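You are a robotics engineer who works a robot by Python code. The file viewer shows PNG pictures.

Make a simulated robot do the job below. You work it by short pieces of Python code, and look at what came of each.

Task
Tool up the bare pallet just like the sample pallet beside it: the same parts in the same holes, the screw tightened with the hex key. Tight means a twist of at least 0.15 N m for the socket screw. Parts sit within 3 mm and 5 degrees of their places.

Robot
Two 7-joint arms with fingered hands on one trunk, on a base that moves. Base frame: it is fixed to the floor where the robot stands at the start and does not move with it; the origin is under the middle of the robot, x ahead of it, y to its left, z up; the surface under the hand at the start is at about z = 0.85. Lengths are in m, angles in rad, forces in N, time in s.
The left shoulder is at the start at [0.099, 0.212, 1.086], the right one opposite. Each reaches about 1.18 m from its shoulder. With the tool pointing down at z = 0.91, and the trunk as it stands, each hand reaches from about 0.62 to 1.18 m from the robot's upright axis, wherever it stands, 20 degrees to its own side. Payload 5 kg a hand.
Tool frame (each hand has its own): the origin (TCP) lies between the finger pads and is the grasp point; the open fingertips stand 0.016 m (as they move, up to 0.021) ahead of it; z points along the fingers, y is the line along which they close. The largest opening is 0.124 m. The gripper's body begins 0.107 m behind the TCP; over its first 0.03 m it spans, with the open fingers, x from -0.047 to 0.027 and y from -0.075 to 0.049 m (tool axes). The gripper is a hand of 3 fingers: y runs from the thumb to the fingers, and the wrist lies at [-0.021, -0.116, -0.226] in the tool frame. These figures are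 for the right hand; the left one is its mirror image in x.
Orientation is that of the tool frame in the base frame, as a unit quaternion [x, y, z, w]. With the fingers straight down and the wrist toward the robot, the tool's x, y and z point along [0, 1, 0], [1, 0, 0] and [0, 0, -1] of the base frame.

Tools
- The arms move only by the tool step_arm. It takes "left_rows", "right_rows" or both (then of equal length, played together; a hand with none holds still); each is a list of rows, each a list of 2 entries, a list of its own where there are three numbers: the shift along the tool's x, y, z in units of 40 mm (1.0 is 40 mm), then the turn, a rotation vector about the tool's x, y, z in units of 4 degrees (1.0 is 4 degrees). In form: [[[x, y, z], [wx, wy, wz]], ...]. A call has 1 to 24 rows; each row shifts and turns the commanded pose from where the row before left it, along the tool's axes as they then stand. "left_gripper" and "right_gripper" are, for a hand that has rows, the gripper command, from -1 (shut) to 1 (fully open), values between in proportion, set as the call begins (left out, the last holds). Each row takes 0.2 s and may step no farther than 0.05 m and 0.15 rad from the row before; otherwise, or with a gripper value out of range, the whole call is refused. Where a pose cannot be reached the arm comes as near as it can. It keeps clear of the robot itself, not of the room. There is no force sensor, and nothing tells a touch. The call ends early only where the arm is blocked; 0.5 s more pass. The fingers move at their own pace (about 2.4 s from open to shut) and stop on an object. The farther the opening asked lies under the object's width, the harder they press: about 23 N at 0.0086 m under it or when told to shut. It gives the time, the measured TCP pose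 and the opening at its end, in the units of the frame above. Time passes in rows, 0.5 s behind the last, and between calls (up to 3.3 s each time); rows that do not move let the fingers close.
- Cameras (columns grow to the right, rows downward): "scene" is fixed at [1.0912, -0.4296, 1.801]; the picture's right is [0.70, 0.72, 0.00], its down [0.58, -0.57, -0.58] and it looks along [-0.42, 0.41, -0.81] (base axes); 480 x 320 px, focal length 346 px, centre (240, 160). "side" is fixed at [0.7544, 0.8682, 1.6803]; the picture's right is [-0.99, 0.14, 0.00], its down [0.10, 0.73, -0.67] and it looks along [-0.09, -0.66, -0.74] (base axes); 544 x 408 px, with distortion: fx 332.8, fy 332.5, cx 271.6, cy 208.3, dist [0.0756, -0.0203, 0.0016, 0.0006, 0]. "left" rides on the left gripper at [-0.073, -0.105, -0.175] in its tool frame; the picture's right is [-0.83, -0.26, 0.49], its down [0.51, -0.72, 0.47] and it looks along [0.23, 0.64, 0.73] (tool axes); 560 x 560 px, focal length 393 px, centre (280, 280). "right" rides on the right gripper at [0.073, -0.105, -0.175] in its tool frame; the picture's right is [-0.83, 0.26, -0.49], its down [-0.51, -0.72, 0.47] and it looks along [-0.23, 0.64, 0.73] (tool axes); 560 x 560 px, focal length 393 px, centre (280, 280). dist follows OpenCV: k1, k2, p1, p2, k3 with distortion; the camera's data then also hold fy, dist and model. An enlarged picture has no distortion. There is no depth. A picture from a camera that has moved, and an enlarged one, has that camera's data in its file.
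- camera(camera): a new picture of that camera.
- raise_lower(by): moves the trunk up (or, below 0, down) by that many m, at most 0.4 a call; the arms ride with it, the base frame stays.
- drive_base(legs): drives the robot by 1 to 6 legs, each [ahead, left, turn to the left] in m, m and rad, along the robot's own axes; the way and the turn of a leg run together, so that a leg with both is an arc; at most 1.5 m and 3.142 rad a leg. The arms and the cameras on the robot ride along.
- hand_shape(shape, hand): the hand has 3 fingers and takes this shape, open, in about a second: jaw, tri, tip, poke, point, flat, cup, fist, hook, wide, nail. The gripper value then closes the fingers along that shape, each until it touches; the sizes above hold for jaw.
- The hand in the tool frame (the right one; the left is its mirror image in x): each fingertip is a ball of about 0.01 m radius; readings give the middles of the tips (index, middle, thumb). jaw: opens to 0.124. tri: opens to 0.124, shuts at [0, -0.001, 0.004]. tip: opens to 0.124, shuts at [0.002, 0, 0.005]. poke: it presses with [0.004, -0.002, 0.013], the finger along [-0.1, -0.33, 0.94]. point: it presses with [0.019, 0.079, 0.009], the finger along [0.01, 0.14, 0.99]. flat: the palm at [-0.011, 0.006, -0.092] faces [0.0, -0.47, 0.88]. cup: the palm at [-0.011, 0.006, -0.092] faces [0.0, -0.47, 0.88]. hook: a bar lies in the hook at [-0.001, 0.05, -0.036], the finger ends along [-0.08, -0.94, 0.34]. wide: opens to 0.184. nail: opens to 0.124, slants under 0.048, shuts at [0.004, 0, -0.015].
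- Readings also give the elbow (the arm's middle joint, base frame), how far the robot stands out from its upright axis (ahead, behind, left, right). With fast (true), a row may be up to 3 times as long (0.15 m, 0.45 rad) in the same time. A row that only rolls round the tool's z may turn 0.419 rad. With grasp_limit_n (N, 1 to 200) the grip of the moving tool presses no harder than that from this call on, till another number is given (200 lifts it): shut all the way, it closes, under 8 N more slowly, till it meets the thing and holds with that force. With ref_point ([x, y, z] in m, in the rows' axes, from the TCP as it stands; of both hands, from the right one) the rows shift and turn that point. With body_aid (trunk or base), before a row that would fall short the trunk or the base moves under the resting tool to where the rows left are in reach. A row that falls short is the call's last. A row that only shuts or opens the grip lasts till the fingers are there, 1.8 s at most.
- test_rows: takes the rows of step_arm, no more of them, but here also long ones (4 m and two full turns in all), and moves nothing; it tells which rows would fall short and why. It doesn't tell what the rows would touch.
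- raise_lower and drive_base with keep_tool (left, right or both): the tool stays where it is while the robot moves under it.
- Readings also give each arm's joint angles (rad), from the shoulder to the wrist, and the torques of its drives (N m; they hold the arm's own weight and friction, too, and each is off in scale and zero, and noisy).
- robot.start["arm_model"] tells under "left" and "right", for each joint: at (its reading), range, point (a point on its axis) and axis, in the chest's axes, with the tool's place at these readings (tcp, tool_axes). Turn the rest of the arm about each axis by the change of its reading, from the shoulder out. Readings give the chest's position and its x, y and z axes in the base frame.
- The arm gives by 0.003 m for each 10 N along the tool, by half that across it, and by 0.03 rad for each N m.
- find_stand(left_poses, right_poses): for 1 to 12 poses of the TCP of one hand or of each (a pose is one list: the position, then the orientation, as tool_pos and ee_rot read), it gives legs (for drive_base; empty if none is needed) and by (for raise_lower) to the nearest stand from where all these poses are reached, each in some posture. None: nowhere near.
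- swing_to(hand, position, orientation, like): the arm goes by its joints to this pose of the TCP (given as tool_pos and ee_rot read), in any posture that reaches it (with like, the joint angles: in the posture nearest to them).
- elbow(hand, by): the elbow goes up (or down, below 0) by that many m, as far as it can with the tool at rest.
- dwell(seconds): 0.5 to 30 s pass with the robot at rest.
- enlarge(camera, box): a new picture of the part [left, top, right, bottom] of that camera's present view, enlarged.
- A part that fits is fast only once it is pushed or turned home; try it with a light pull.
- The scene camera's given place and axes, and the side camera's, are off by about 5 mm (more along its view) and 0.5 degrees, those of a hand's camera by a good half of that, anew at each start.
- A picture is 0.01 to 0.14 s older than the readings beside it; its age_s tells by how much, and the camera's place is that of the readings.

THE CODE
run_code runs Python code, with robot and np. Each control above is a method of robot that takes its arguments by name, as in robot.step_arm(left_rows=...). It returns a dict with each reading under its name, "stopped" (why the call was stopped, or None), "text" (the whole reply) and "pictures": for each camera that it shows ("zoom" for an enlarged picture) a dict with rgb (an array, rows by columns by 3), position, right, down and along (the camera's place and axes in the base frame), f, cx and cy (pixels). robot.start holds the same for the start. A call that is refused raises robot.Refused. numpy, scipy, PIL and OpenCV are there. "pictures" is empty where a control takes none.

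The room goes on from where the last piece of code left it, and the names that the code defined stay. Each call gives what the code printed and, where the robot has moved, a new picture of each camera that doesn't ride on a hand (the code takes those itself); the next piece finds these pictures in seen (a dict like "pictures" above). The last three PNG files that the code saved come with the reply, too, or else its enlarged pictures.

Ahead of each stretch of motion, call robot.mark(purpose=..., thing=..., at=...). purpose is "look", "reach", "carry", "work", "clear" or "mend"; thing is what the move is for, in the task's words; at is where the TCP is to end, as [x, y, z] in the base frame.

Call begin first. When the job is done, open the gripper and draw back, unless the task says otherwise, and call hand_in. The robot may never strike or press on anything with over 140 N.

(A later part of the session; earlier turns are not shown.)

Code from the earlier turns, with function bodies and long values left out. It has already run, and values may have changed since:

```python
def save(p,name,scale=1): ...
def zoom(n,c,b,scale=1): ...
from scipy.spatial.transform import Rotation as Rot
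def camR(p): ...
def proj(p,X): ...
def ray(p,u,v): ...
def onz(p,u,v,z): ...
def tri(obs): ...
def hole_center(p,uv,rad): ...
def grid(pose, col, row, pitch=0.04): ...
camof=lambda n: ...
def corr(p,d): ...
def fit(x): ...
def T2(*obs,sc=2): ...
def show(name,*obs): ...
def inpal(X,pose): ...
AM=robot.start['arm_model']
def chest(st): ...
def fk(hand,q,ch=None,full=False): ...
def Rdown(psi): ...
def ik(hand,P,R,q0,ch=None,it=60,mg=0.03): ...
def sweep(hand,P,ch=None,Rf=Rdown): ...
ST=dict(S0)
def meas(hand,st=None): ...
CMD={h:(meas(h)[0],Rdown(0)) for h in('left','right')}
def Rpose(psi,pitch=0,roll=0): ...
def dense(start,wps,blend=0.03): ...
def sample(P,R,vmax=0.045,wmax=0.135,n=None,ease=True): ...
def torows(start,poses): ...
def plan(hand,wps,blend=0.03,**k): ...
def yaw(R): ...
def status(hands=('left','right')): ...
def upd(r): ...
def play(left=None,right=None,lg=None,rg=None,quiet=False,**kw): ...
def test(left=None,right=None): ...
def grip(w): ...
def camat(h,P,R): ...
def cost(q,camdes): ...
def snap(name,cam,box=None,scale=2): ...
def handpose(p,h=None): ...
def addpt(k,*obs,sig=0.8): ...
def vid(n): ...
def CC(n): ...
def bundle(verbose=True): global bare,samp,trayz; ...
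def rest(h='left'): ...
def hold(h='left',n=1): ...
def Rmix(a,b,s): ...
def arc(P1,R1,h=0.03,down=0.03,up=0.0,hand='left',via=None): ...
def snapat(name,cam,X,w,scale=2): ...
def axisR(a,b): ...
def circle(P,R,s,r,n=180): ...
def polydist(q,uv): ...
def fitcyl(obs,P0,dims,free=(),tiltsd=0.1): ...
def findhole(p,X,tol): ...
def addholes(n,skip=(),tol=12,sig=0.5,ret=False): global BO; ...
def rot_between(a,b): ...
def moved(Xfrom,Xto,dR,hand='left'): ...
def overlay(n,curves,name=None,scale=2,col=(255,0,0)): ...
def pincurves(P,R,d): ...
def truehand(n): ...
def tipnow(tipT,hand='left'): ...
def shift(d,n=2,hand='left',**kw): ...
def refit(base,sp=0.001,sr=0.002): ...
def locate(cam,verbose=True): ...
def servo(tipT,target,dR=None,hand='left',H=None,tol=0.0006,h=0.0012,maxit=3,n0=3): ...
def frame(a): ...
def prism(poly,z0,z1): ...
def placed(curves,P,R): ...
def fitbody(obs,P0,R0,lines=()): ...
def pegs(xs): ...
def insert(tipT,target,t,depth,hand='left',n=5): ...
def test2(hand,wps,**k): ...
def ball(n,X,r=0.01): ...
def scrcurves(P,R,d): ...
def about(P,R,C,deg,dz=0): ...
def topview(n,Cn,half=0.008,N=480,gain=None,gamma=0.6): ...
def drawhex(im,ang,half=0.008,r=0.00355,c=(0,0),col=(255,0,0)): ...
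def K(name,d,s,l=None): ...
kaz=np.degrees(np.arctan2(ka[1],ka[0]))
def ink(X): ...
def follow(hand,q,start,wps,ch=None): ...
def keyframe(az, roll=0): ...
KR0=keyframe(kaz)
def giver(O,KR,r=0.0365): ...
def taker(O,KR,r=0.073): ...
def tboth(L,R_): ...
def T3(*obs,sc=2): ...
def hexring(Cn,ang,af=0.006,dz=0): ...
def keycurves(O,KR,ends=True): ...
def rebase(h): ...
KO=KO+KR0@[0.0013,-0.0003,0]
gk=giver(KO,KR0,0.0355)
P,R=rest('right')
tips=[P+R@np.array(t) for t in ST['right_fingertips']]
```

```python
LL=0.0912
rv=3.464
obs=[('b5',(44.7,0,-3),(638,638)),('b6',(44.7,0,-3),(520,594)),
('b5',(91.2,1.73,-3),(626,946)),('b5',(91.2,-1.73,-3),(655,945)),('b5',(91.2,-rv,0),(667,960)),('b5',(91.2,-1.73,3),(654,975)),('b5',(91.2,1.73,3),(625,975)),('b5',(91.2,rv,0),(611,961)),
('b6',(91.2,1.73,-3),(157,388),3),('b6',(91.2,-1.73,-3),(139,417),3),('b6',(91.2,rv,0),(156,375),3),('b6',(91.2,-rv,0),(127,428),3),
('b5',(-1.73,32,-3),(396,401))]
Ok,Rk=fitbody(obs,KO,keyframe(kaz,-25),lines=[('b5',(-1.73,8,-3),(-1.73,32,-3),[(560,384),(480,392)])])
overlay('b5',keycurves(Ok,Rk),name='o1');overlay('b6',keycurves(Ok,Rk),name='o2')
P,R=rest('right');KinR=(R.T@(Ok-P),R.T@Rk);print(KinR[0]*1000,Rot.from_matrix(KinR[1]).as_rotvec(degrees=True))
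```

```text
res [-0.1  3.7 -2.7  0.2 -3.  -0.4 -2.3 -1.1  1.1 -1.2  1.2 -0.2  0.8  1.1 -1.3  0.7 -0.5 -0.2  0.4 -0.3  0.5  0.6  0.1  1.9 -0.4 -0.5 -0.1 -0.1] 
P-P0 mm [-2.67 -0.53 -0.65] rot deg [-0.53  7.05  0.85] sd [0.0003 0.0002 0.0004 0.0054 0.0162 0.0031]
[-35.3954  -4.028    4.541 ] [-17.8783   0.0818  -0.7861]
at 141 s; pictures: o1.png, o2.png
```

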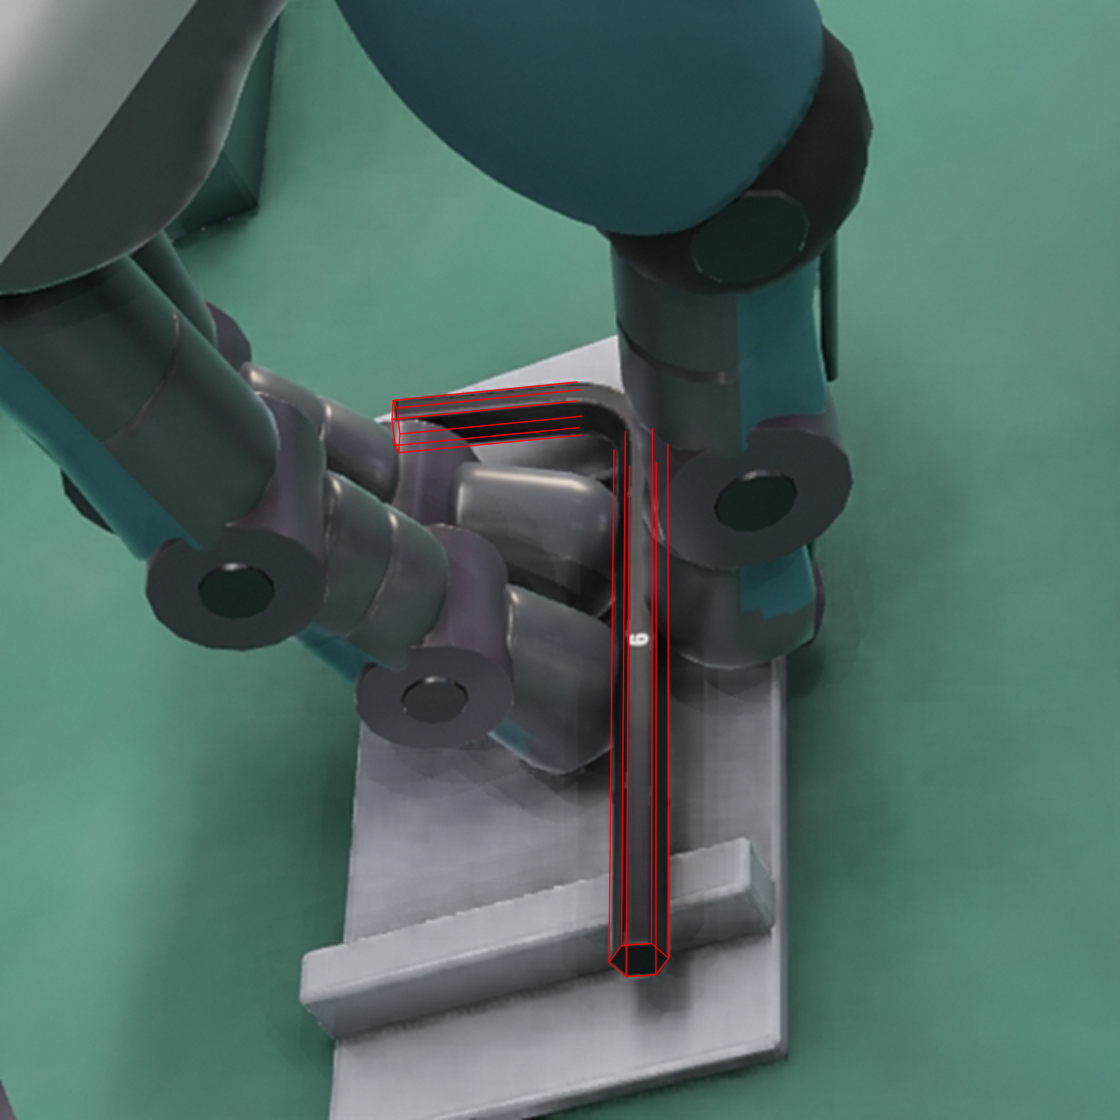

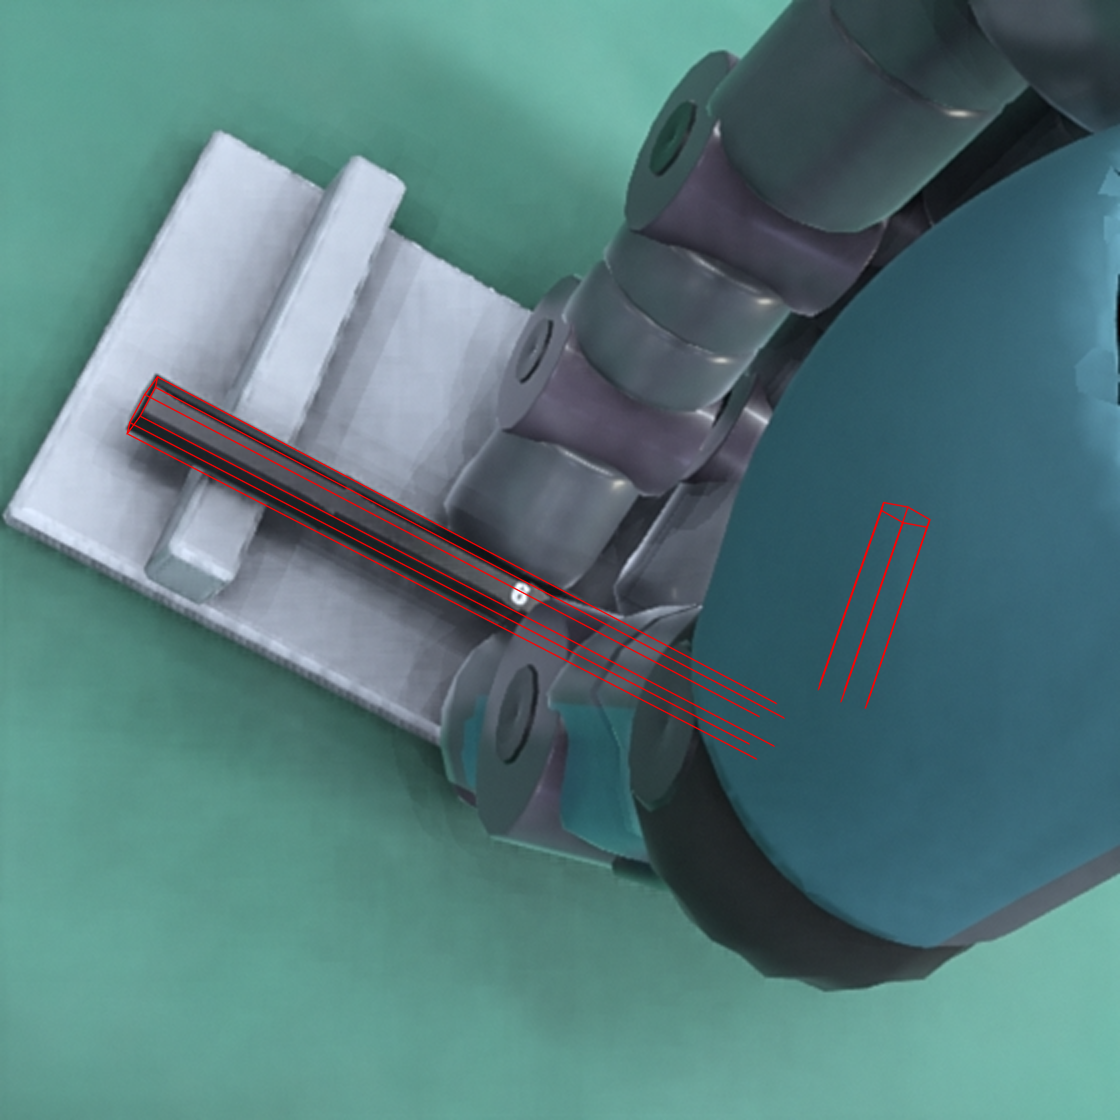

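```python
robot.mark(purpose='carry',thing='hex key',at=[0.84,0.1,1.0])
play(right=plan('right',[(CMD['right'][0]+[0,0,0.018],CMD['right'][1])],n=3))
snapat('b7','left',KO+[0,0.035,0.028],130);snapat('b8','right',KO+[0,0.04,0.018],240)
def handR(O,KR): 
    R=KR@KinR[1].T;return O-R@KinR[0],R
qr=np.array(ST['right_joint angles']);ql=np.array(ST['left_joint angles']);ch=chest(ST)
print(AM['right']['range'],AM['left']['range'])
for O in[(0.80,0.10,1.02),(0.80,0.10,0.98),(0.8,0.0,0.99),(0.85,0.05,0.99),(0.75,0.05,0.99)]:
  for az in(5.5,20):
    for roll in(52,72):
        O=np.array(O);KR=keyframe(az,roll);g=handR(O,KR);t=taker(O,KR)
        q1,e1=follow('right',qr,CMD['right'],[(CMD['right'][0]+[0,0,.04],CMD['right'][1]),g],ch);q2,e2=follow('left',ql,CMD['left'],[t],ch)
        print(O,az,roll,'R',q1.round(2),'%.4f'%e1,'L',q2.round(2),'%.4f'%e2)
```

```text
right [0.9169 0.2138 0.8899] psi 5.6 err mm [ 0.7 -1.6  0.8] deg [0.16 0.01 0.13] grip 0.0021
   tips [[9.1, 8.2, 5.0], [-16.0, 9.2, 4.8], [-0.2, -13.4, 3.2]] q [2.042, 0.017, -1.241, 1.168, -2.386, 1.433, -2.171]
[[-1.15192, 2.96706], [-0.40143, 2.56563], [-2.56563, 2.56563], [0.03491, 2.51327], [-2.86234, 2.86234], [-2.00713, 2.00713], [-3.00197, 3.00197]] [[-1.15192, 2.96706], [-0.40143, 2.56563], [-2.56563, 2.56563], [0.03491, 2.51327], [-2.86234, 2.86234], [-2.00713, 2.00713], [-3.00197, 3.00197]]
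[0.8  0.1  1.02] 5.5 52 R [ 1.79  0.16 -0.53  1.38 -1.85  1.93 -0.71] 0.0000 L [ 1.93  0.69 -0.97  1.26  2.34 -1.17 -1.08] 0.0000
[0.8  0.1  1.02] 5.5 72 R [ 1.65  0.19 -0.44  1.42 -1.69  1.71 -0.76] 0.0000 L [ 2.1   0.65 -1.12  1.24  2.11 -1.3  -0.91] 0.0000
[0.8  0.1  1.02] 20 52 R [ 1.87  0.13 -0.58  1.2  -1.77  1.97 -0.98] 0.0000 L [ 1.89  0.84 -1.    1.49  2.22 -0.87 -0.87] 0.0000
[0.8  0.1  1.02] 20 72 R [ 1.75  0.14 -0.48  1.19 -1.57  1.84 -1.01] 0.0000 L [ 2.1   0.77 -1.15  1.43  1.98 -1.1  -0.64] 0.0000
[0.8  0.1  0.98] 5.5 52 R [ 1.74  0.17 -0.55  1.4  -1.87  1.89 -0.74] 0.0000 L [ 1.88  0.7  -0.98  1.27  2.35 -1.15 -1.13] 0.0000
[0.8  0.1  0.98] 5.5 72 R [ 1.6   0.2  -0.45  1.42 -1.7   1.68 -0.81] 0.0000 L [ 2.05  0.66 -1.13  1.26  2.11 -1.27 -0.94] 0.0000
[0.8  0.1  0.98] 20 52 R [ 1.82  0.14 -0.6   1.22 -1.78  1.94 -1.01] 0.0000 L [ 1.84  0.84 -1.    1.49  2.23 -0.85 -0.93] 0.0000
[0.8  0.1  0.98] 20 72 R [ 1.71  0.15 -0.5   1.2  -1.59  1.81 -1.05] 0.0000 L [ 2.05  0.78 -1.16  1.45  1.98 -1.06 -0.67] 0.0000
[0.8  0.   0.99] 5.5 52 R [ 1.73  0.32 -0.51  1.44 -1.78  1.93 -0.79] 0.0000 L [ 1.9   0.59 -1.01  1.31  2.26 -1.03 -1.03] 0.0000
[0.8  0.   0.99] 5.5 72 R [ 1.6   0.34 -0.41  1.44 -1.59  1.74 -0.85] 0.0000 L [ 2.08  0.54 -1.16  1.27  2.04 -1.18 -0.83] 0.0000
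[0.8  0.   0.99] 20 52 R [ 1.82  0.3  -0.61  1.27 -1.67  1.97 -1.05] 0.0000 L [ 1.88  0.73 -1.06  1.54  2.09 -0.74 -0.77] 0.0000
[0.8  0.   0.99] 20 72 R [ 1.7   0.29 -0.47  1.22 -1.5   1.88 -1.09] 0.0000 L [ 2.08  0.65 -1.2   1.46  1.88 -0.99 -0.52] 0.0000
[0.85 0.05 0.99] 5.5 52 R [ 1.82  0.21 -0.56  1.23 -1.84  1.88 -0.87] 0.0000 L [ 1.94  0.54 -0.98  1.08  2.3  -1.18 -1.15] 0.0000
[0.85 0.05 0.99] 5.5 72 R [ 1.69  0.23 -0.45  1.24 -1.65  1.71 -0.93] 0.0000 L [ 2.1   0.5  -1.14  1.05  2.08 -1.29 -0.98] 0.0000
[0.85 0.05 0.99] 20 52 R [ 1.91  0.17 -0.62  1.02 -1.78  1.94 -1.16] 0.0000 L [ 1.89  0.69 -1.01  1.34  2.17 -0.87 -0.92] 0.0000
[0.85 0.05 0.99] 20 72 R [ 1.81  0.17 -0.5   0.98 -1.57  1.85 -1.2 ] 0.0000 L [ 2.09  0.62 -1.17  1.27  1.95 -1.08 -0.69] 0.0000
[0.75 0.05 0.99] 5.5 52 R [ 1.67  0.27 -0.5   1.59 -1.8   1.95 -0.65] 0.0000 L [ 1.86  0.74 -1.    1.48  2.31 -1.01 -1.01] 0.0000
[0.75 0.05 0.99] 5.5 72 R [ 1.53  0.3  -0.41  1.61 -1.63  1.72 -0.73] 0.0000 L [ 2.05  0.69 -1.14  1.46  2.07 -1.17 -0.79] 0.0000
[0.75 0.05 0.99] 20 52 R [ 1.76  0.26 -0.59  1.44 -1.68  1.97 -0.9 ] 0.0000 L [ 1.85  0.87 -1.05  1.68  2.14 -0.72 -0.77] 0.0000
[0.75 0.05 0.99] 20 72 R [ 1.62  0.26 -0.46  1.41 -1.51  1.85 -0.95] 0.0000 L [ 2.06  0.8  -1.19  1.63  1.91 -0.98 -0.5 ] 0.0000
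at 142 s; pictures: scene, side, b7.png, b8.png
```

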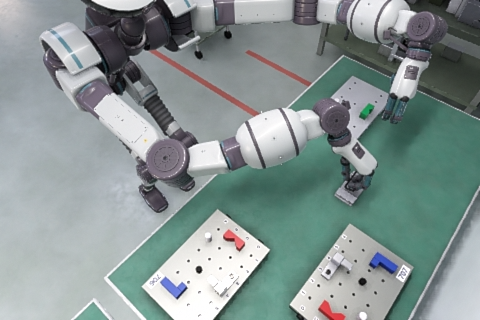

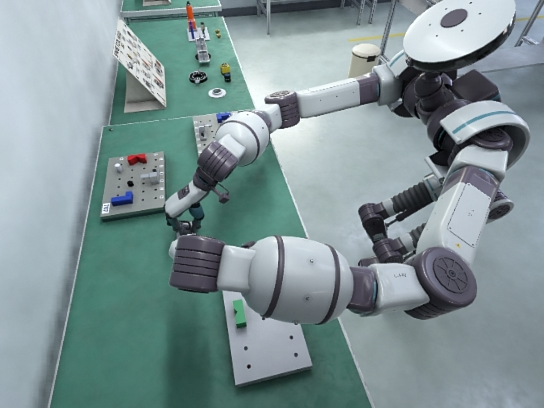

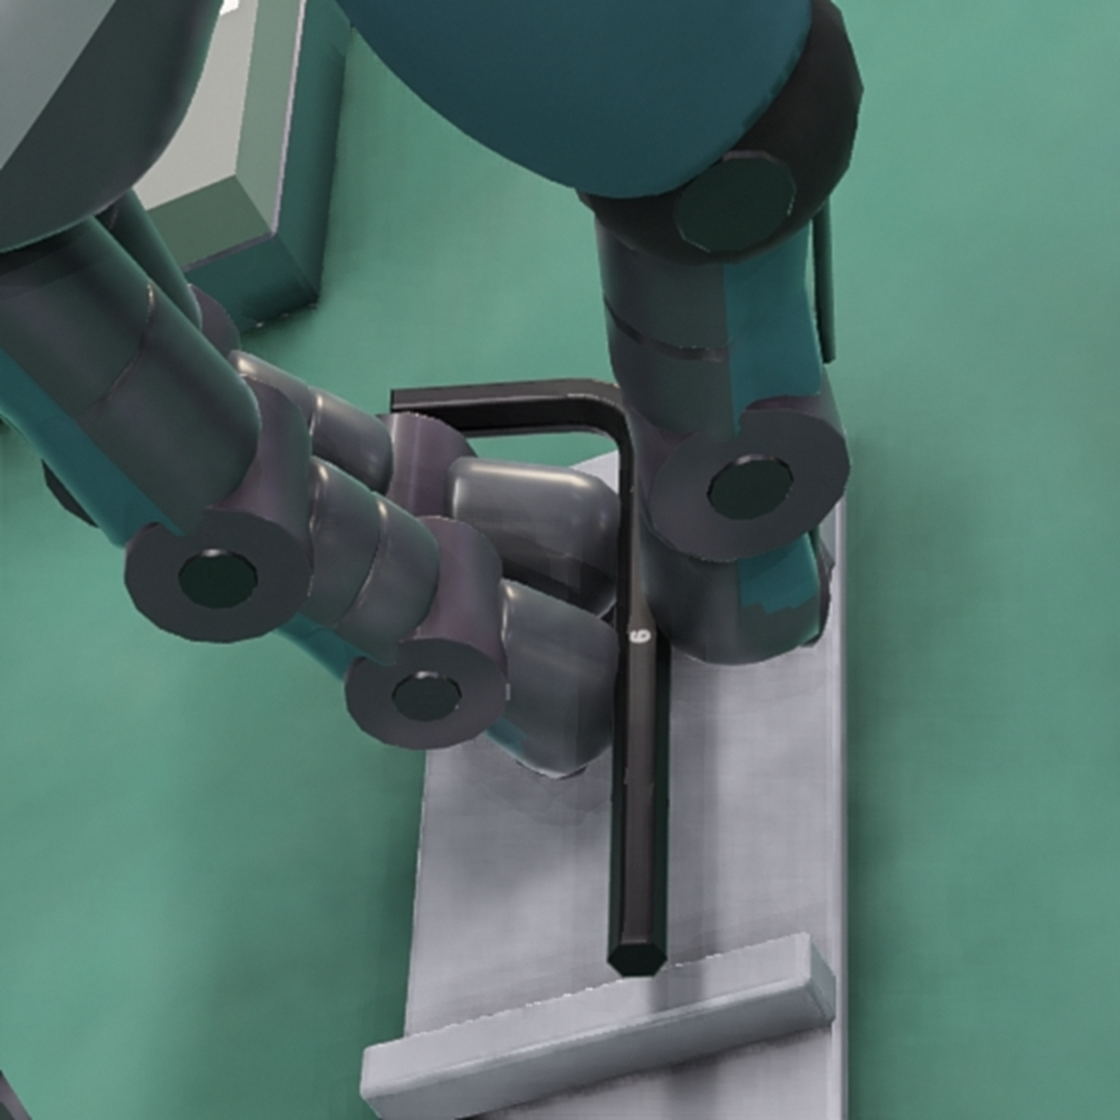

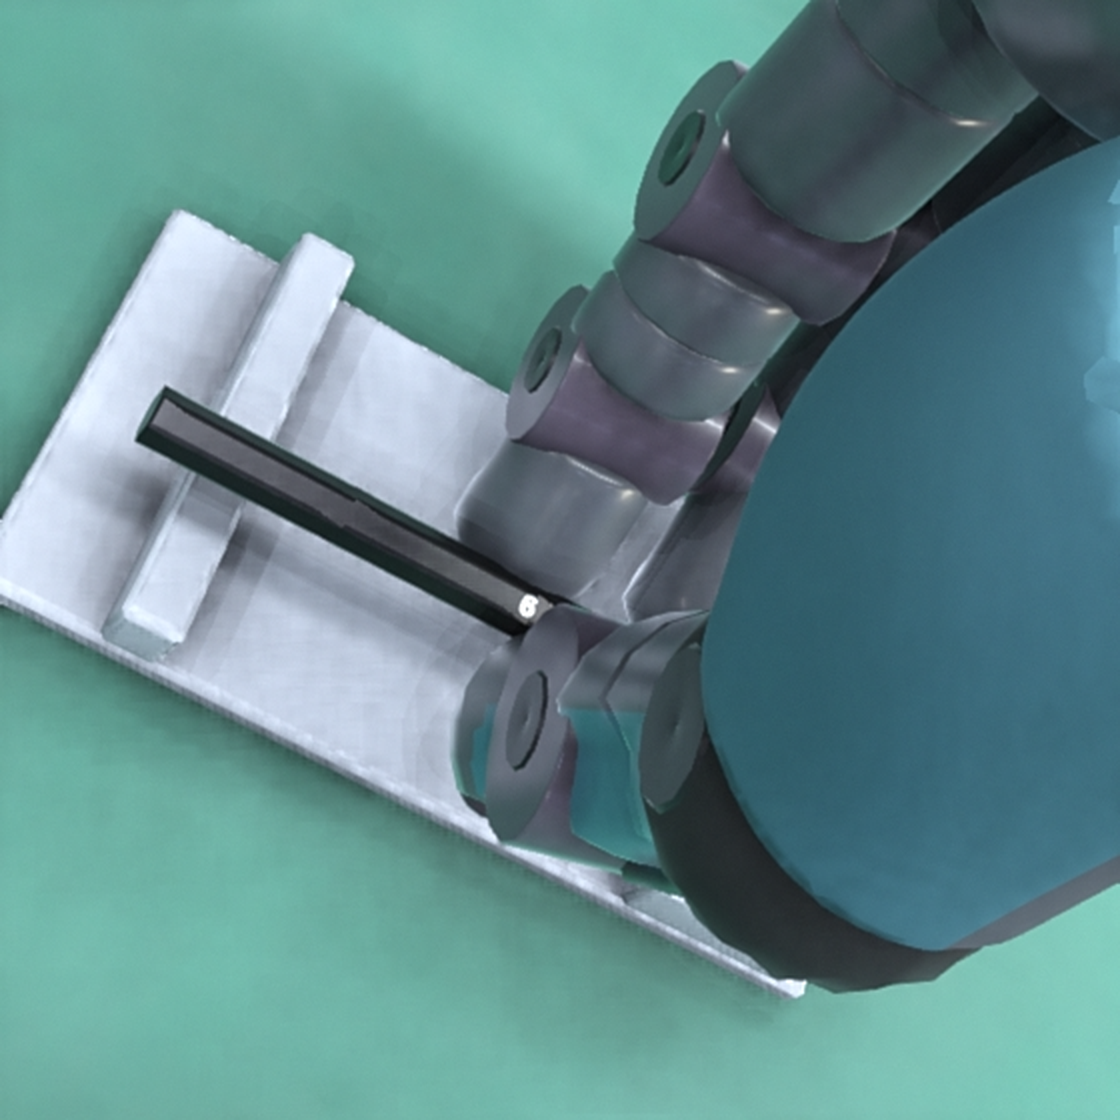

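```python
KinR=(KinR[0],Rot.from_euler('x',-2,degrees=True).as_matrix()@KinR[1])
OH=np.array([0.81,0.08,0.985]);KH=keyframe(5.5,70);g=handR(OH,KH);t=taker(OH,KH)
Pr,Rr=CMD['right']
Rp=plan('right',[(Pr+[-0.01,-0.015,0.06],Rmix(Rr,g[1],.2)),g],blend=0.04,n=20)
pre=(t[0]+0.025*KH[:,0]-0.04*KH[:,1],t[1])
Lp=hold('left',5)+plan('left',[(pre[0]+[0.0,0.10,0.02],Rmix(CMD['left'][1],t[1],.75)),pre],blend=0.05,n=18)
Rp=Rp+[Rp[-1]]*3
print(np.round([np.linalg.norm(a[0]-b[0]) for a,b in zip(Lp,Rp)],2))
print(max(Rot.from_matrix(a[1].T@b[1]).magnitude() for a,b in zip(Rp[1:],Rp[:-1])))
r=robot.test_rows(left_rows=torows(CMD['left'],Lp),right_rows=torows(CMD['right'],Rp));print(r['text'])
if r['text'].startswith('every row'):
    robot.mark(purpose='carry',thing='hex key',at=g[0].tolist())
    play(left=Lp,right=Rp)
    snap('c0','left');snapat('c1','left',OH+0.045*KH[:,0],230);snapat('c2','right',OH+0.06*KH[:,0],300)
```

```text
[0.25 0.25 0.25 0.25 0.25 0.25 0.24 0.23 0.22 0.21 0.2  0.19 0.18 0.17 0.16 0.15 0.14 0.13 0.12 0.1  0.09 0.08 0.08]
0.11674358617923244
every row is in reach
left fingertips at the last pose, as now bent (base frame): [[0.901, 0.079, 1.029], [0.925, 0.082, 1.03], [0.904, 0.128, 1.013]]
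right fingertips at the last pose, as now bent (base frame): [[0.855, 0.084, 0.973], [0.83, 0.081, 0.972], [0.847, 0.082, 0.995]]
left [0.9073 0.1062 1.0243] psi -84.4 err mm [ 1.2  1.8 -2. ] deg [-0.31  0.15  0.06] grip 0.0301
   tips [[-8.1, 25.0, 4.5], [16.7, 24.6, 4.2], [0.2, -26.5, 3.9]] q [2.103, 0.578, -1.094, 1.096, 2.126, -1.332, -0.977]
right [0.8469 0.0784 0.9798] psi -157.1 err mm [ 1.3 -0.4 -0.7] deg [-0.17  0.11  0.49] grip 0.0028
   tips [[9.1, 8.2, 5.0], [-16.0, 9.2, 4.8], [0.0, -13.7, 3.1]] q [1.724, 0.367, -0.696, 1.388, -1.459, 1.515, -0.834]
at 147 s; pictures: scene, side, c0.png, c1.png, c2.png
```

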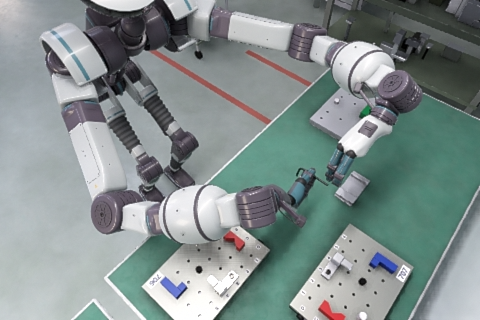

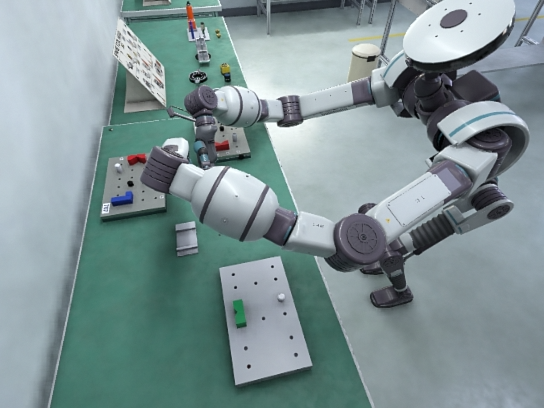

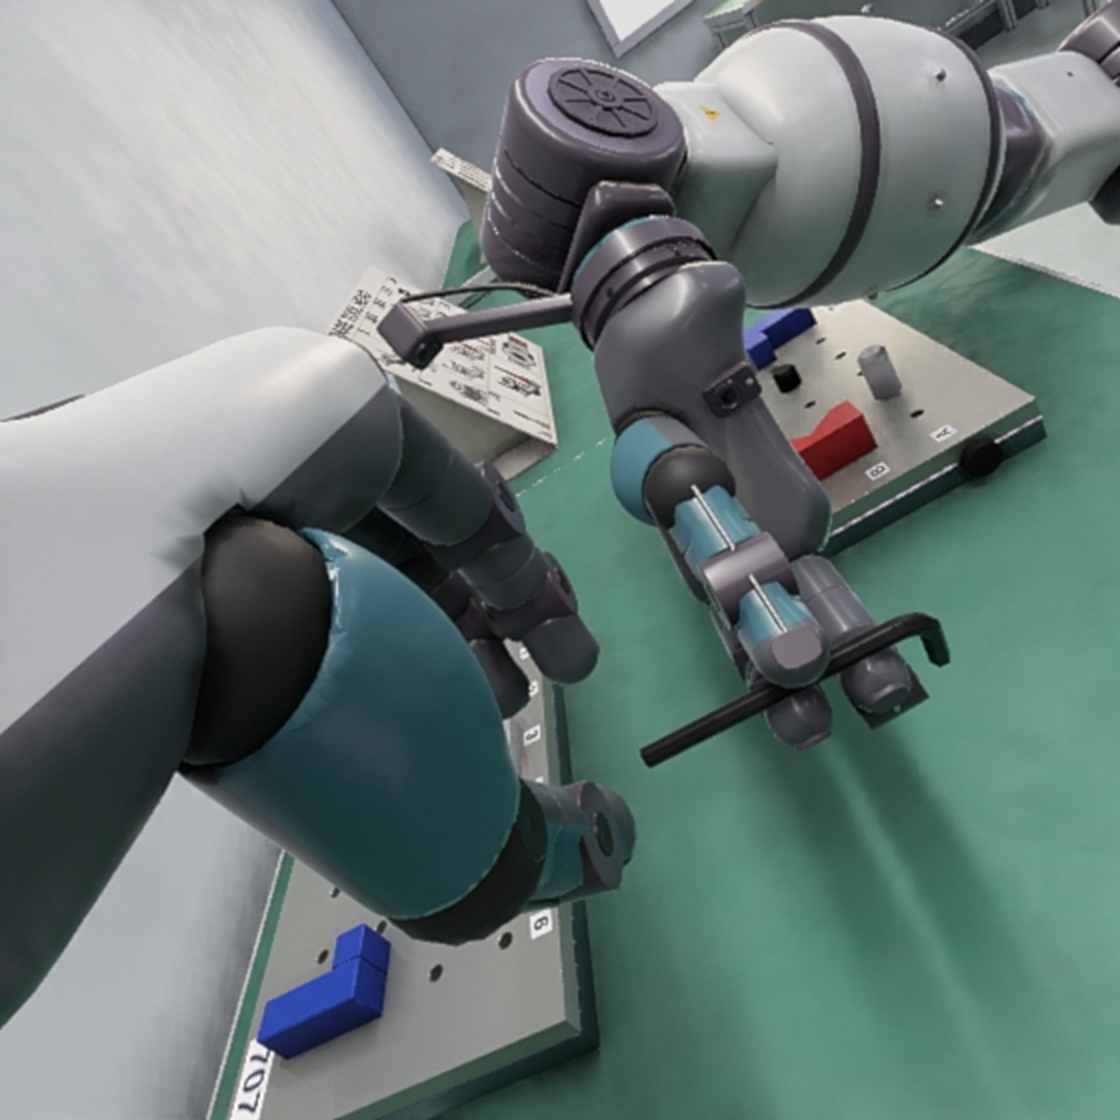

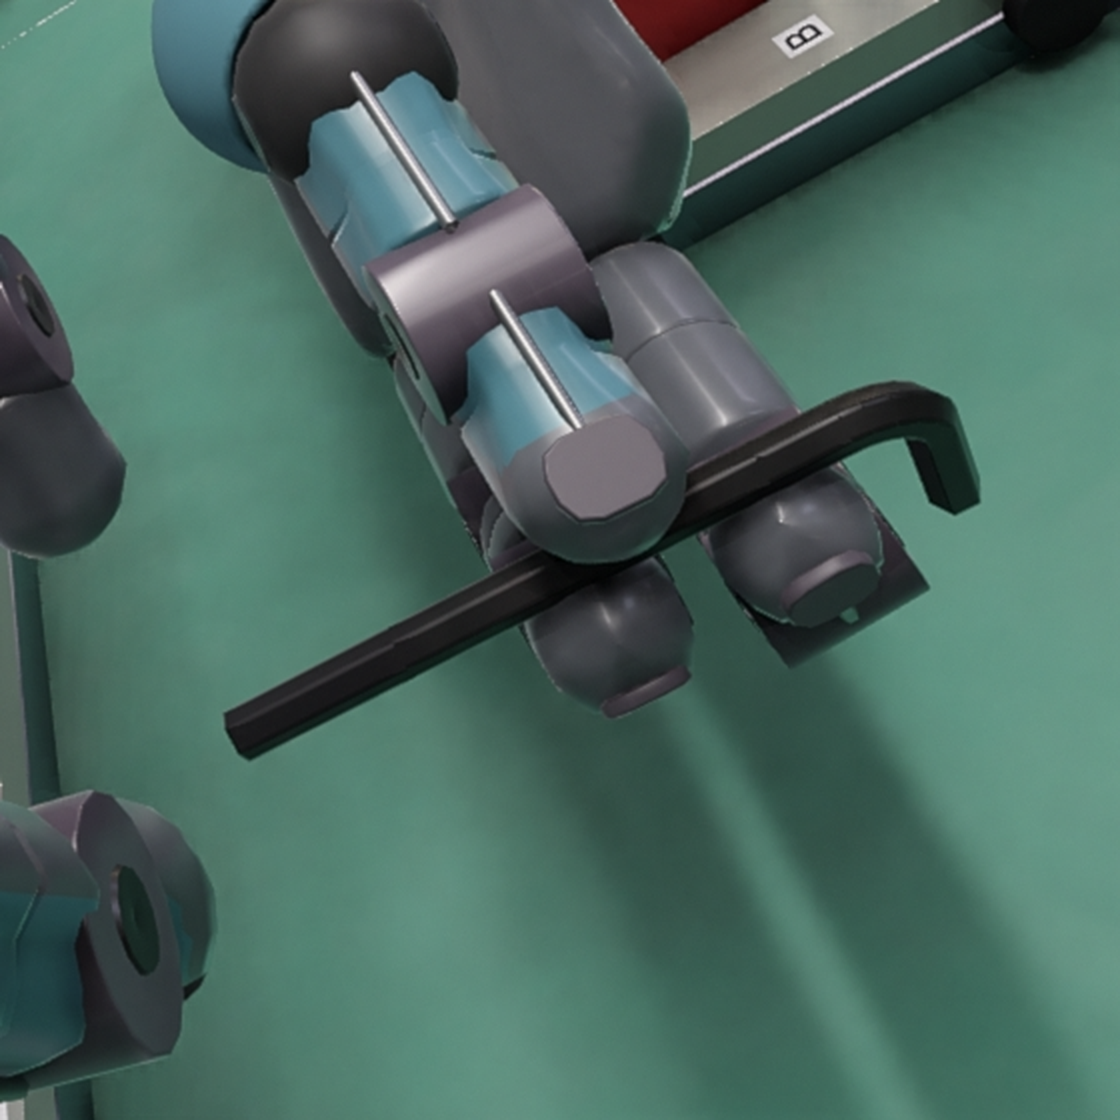

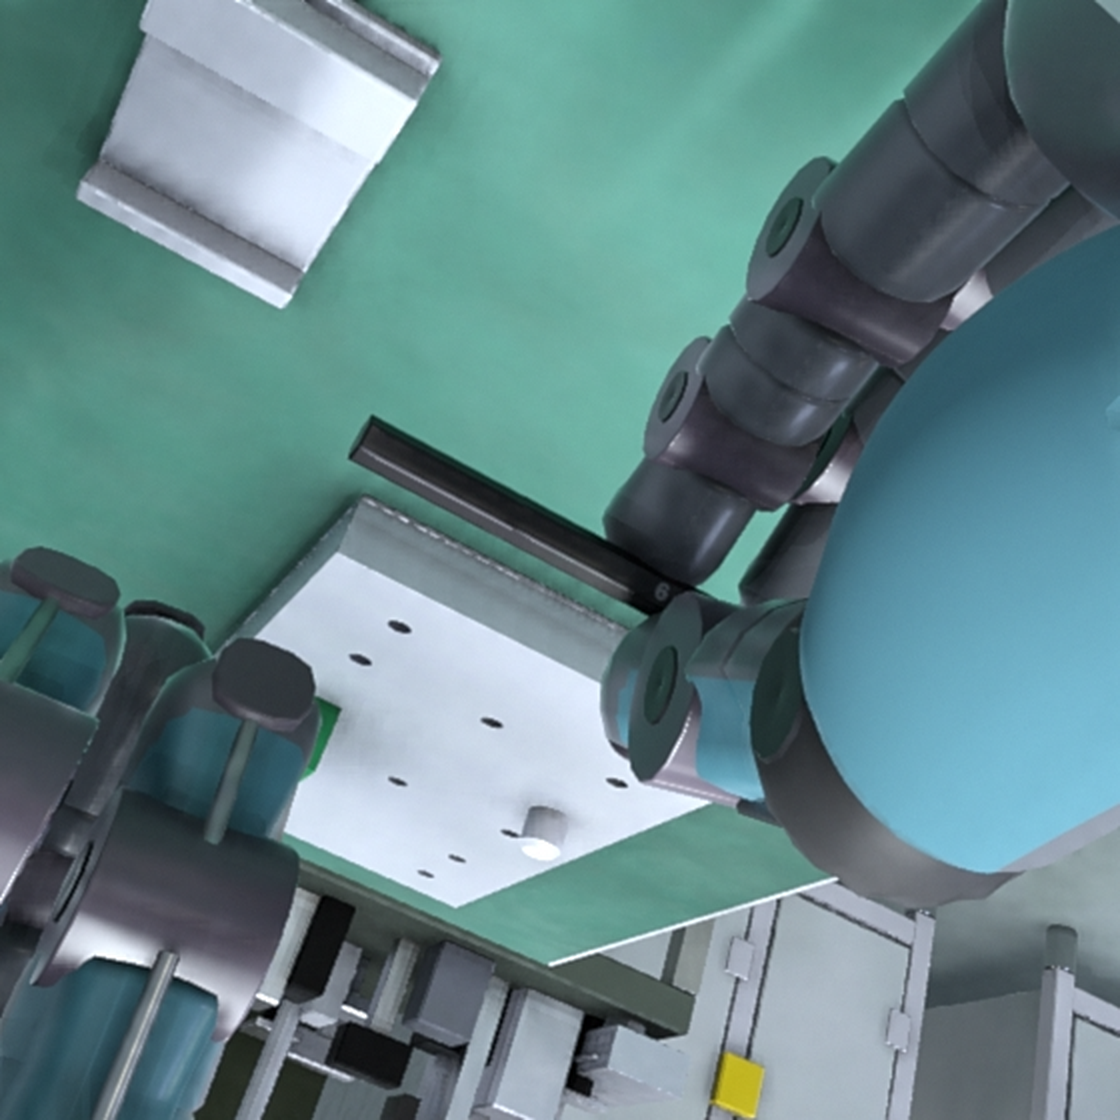

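```python
P,R=rest('right');Ok,Rk=P+R@KinR[0],R@KinR[1]
overlay('c1',keycurves(Ok,Rk),name='o1');overlay('c2',keycurves(Ok,Rk),name='o2')
snapat('c3','scene',Ok+0.045*Rk[:,0],70,0);overlay('c3',keycurves(Ok,Rk),name='o3')
```

```text
at 147 s; pictures: o1.png, o2.png, o3.png
```

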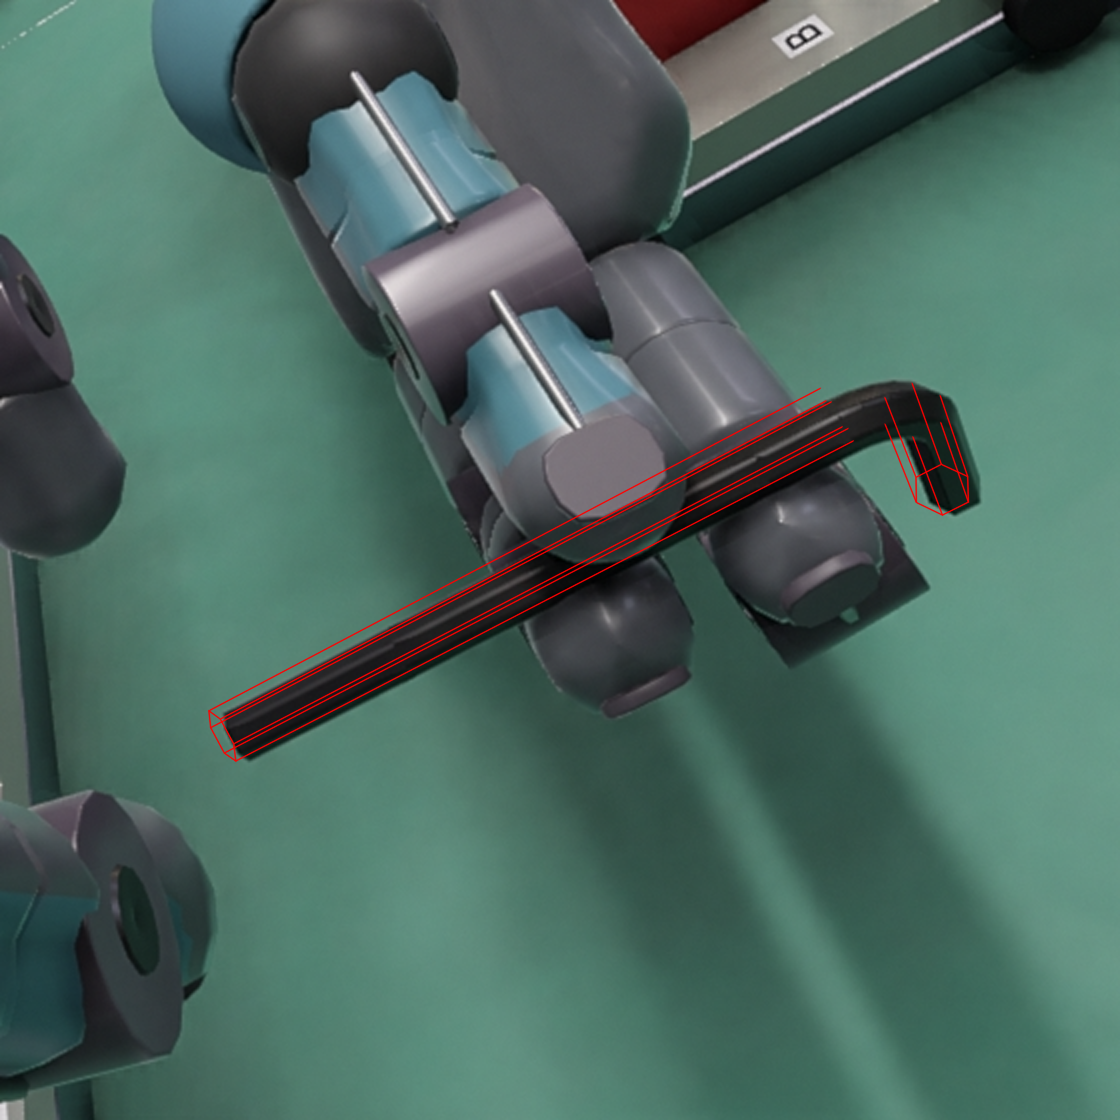

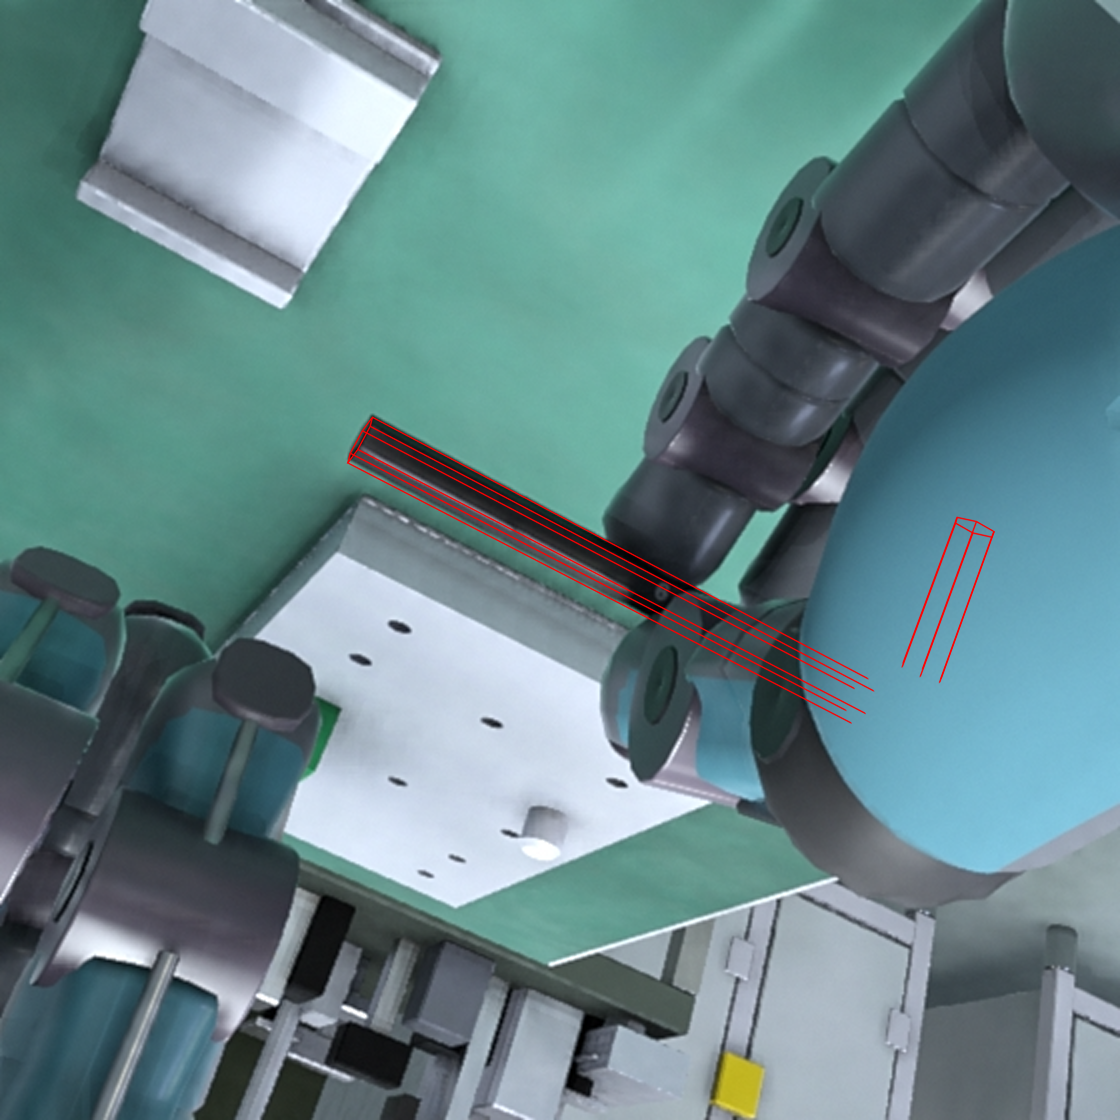

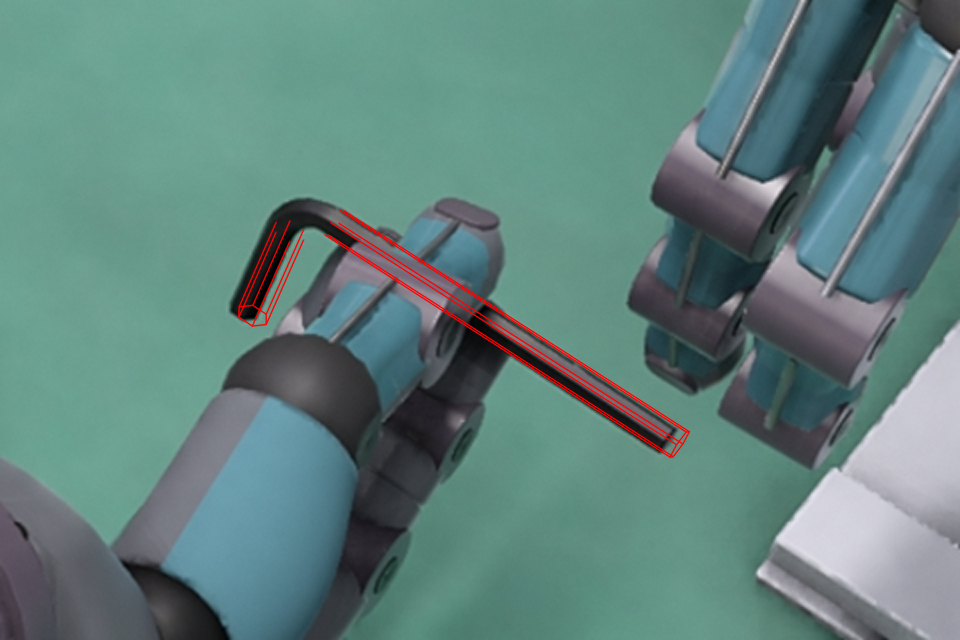

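```python
Ok=Ok+Rk@[-0.002,0,0.0006]
t=taker(Ok,Rk,0.0715);print(Rot.from_matrix(t[1].T@CMD['left'][1]).as_rotvec(degrees=True))
Pl,Rl=rest('left');dl=CMD['left'][0]-Pl;print(dl*1000)
tg=(t[0]+dl*0.7+0.001*t[1][:,1],t[1])
robot.mark(purpose='reach',thing='hex key',at=tg[0].tolist())
play(left=plan('left',[(tg[0]+0.011*Rk[:,0],tg[1])],n=5))
snapat('c4','left',Ok+0.05*Rk[:,0],260);snapat('c5','right',Ok+0.065*Rk[:,0],260);snapat('c6','scene',Ok+0.05*Rk[:,0],70)
```

```text
[0.215  0.0979 0.2323]
[-2.0876 -1.6324  2.5414]
left [0.8909 0.0888 0.9873] psi -84.4 err mm [ 0.9  2.1 -2. ] deg [ 0.03  0.01 -0.12] grip 0.0301
   tips [[-8.1, 25.0, 4.5], [16.7, 24.6, 4.2], [0.2, -26.5, 3.9]] q [2.054, 0.607, -1.114, 1.197, 2.115, -1.257, -0.956]
at 148 s; pictures: scene, side, c4.png, c5.png, c6.png
```

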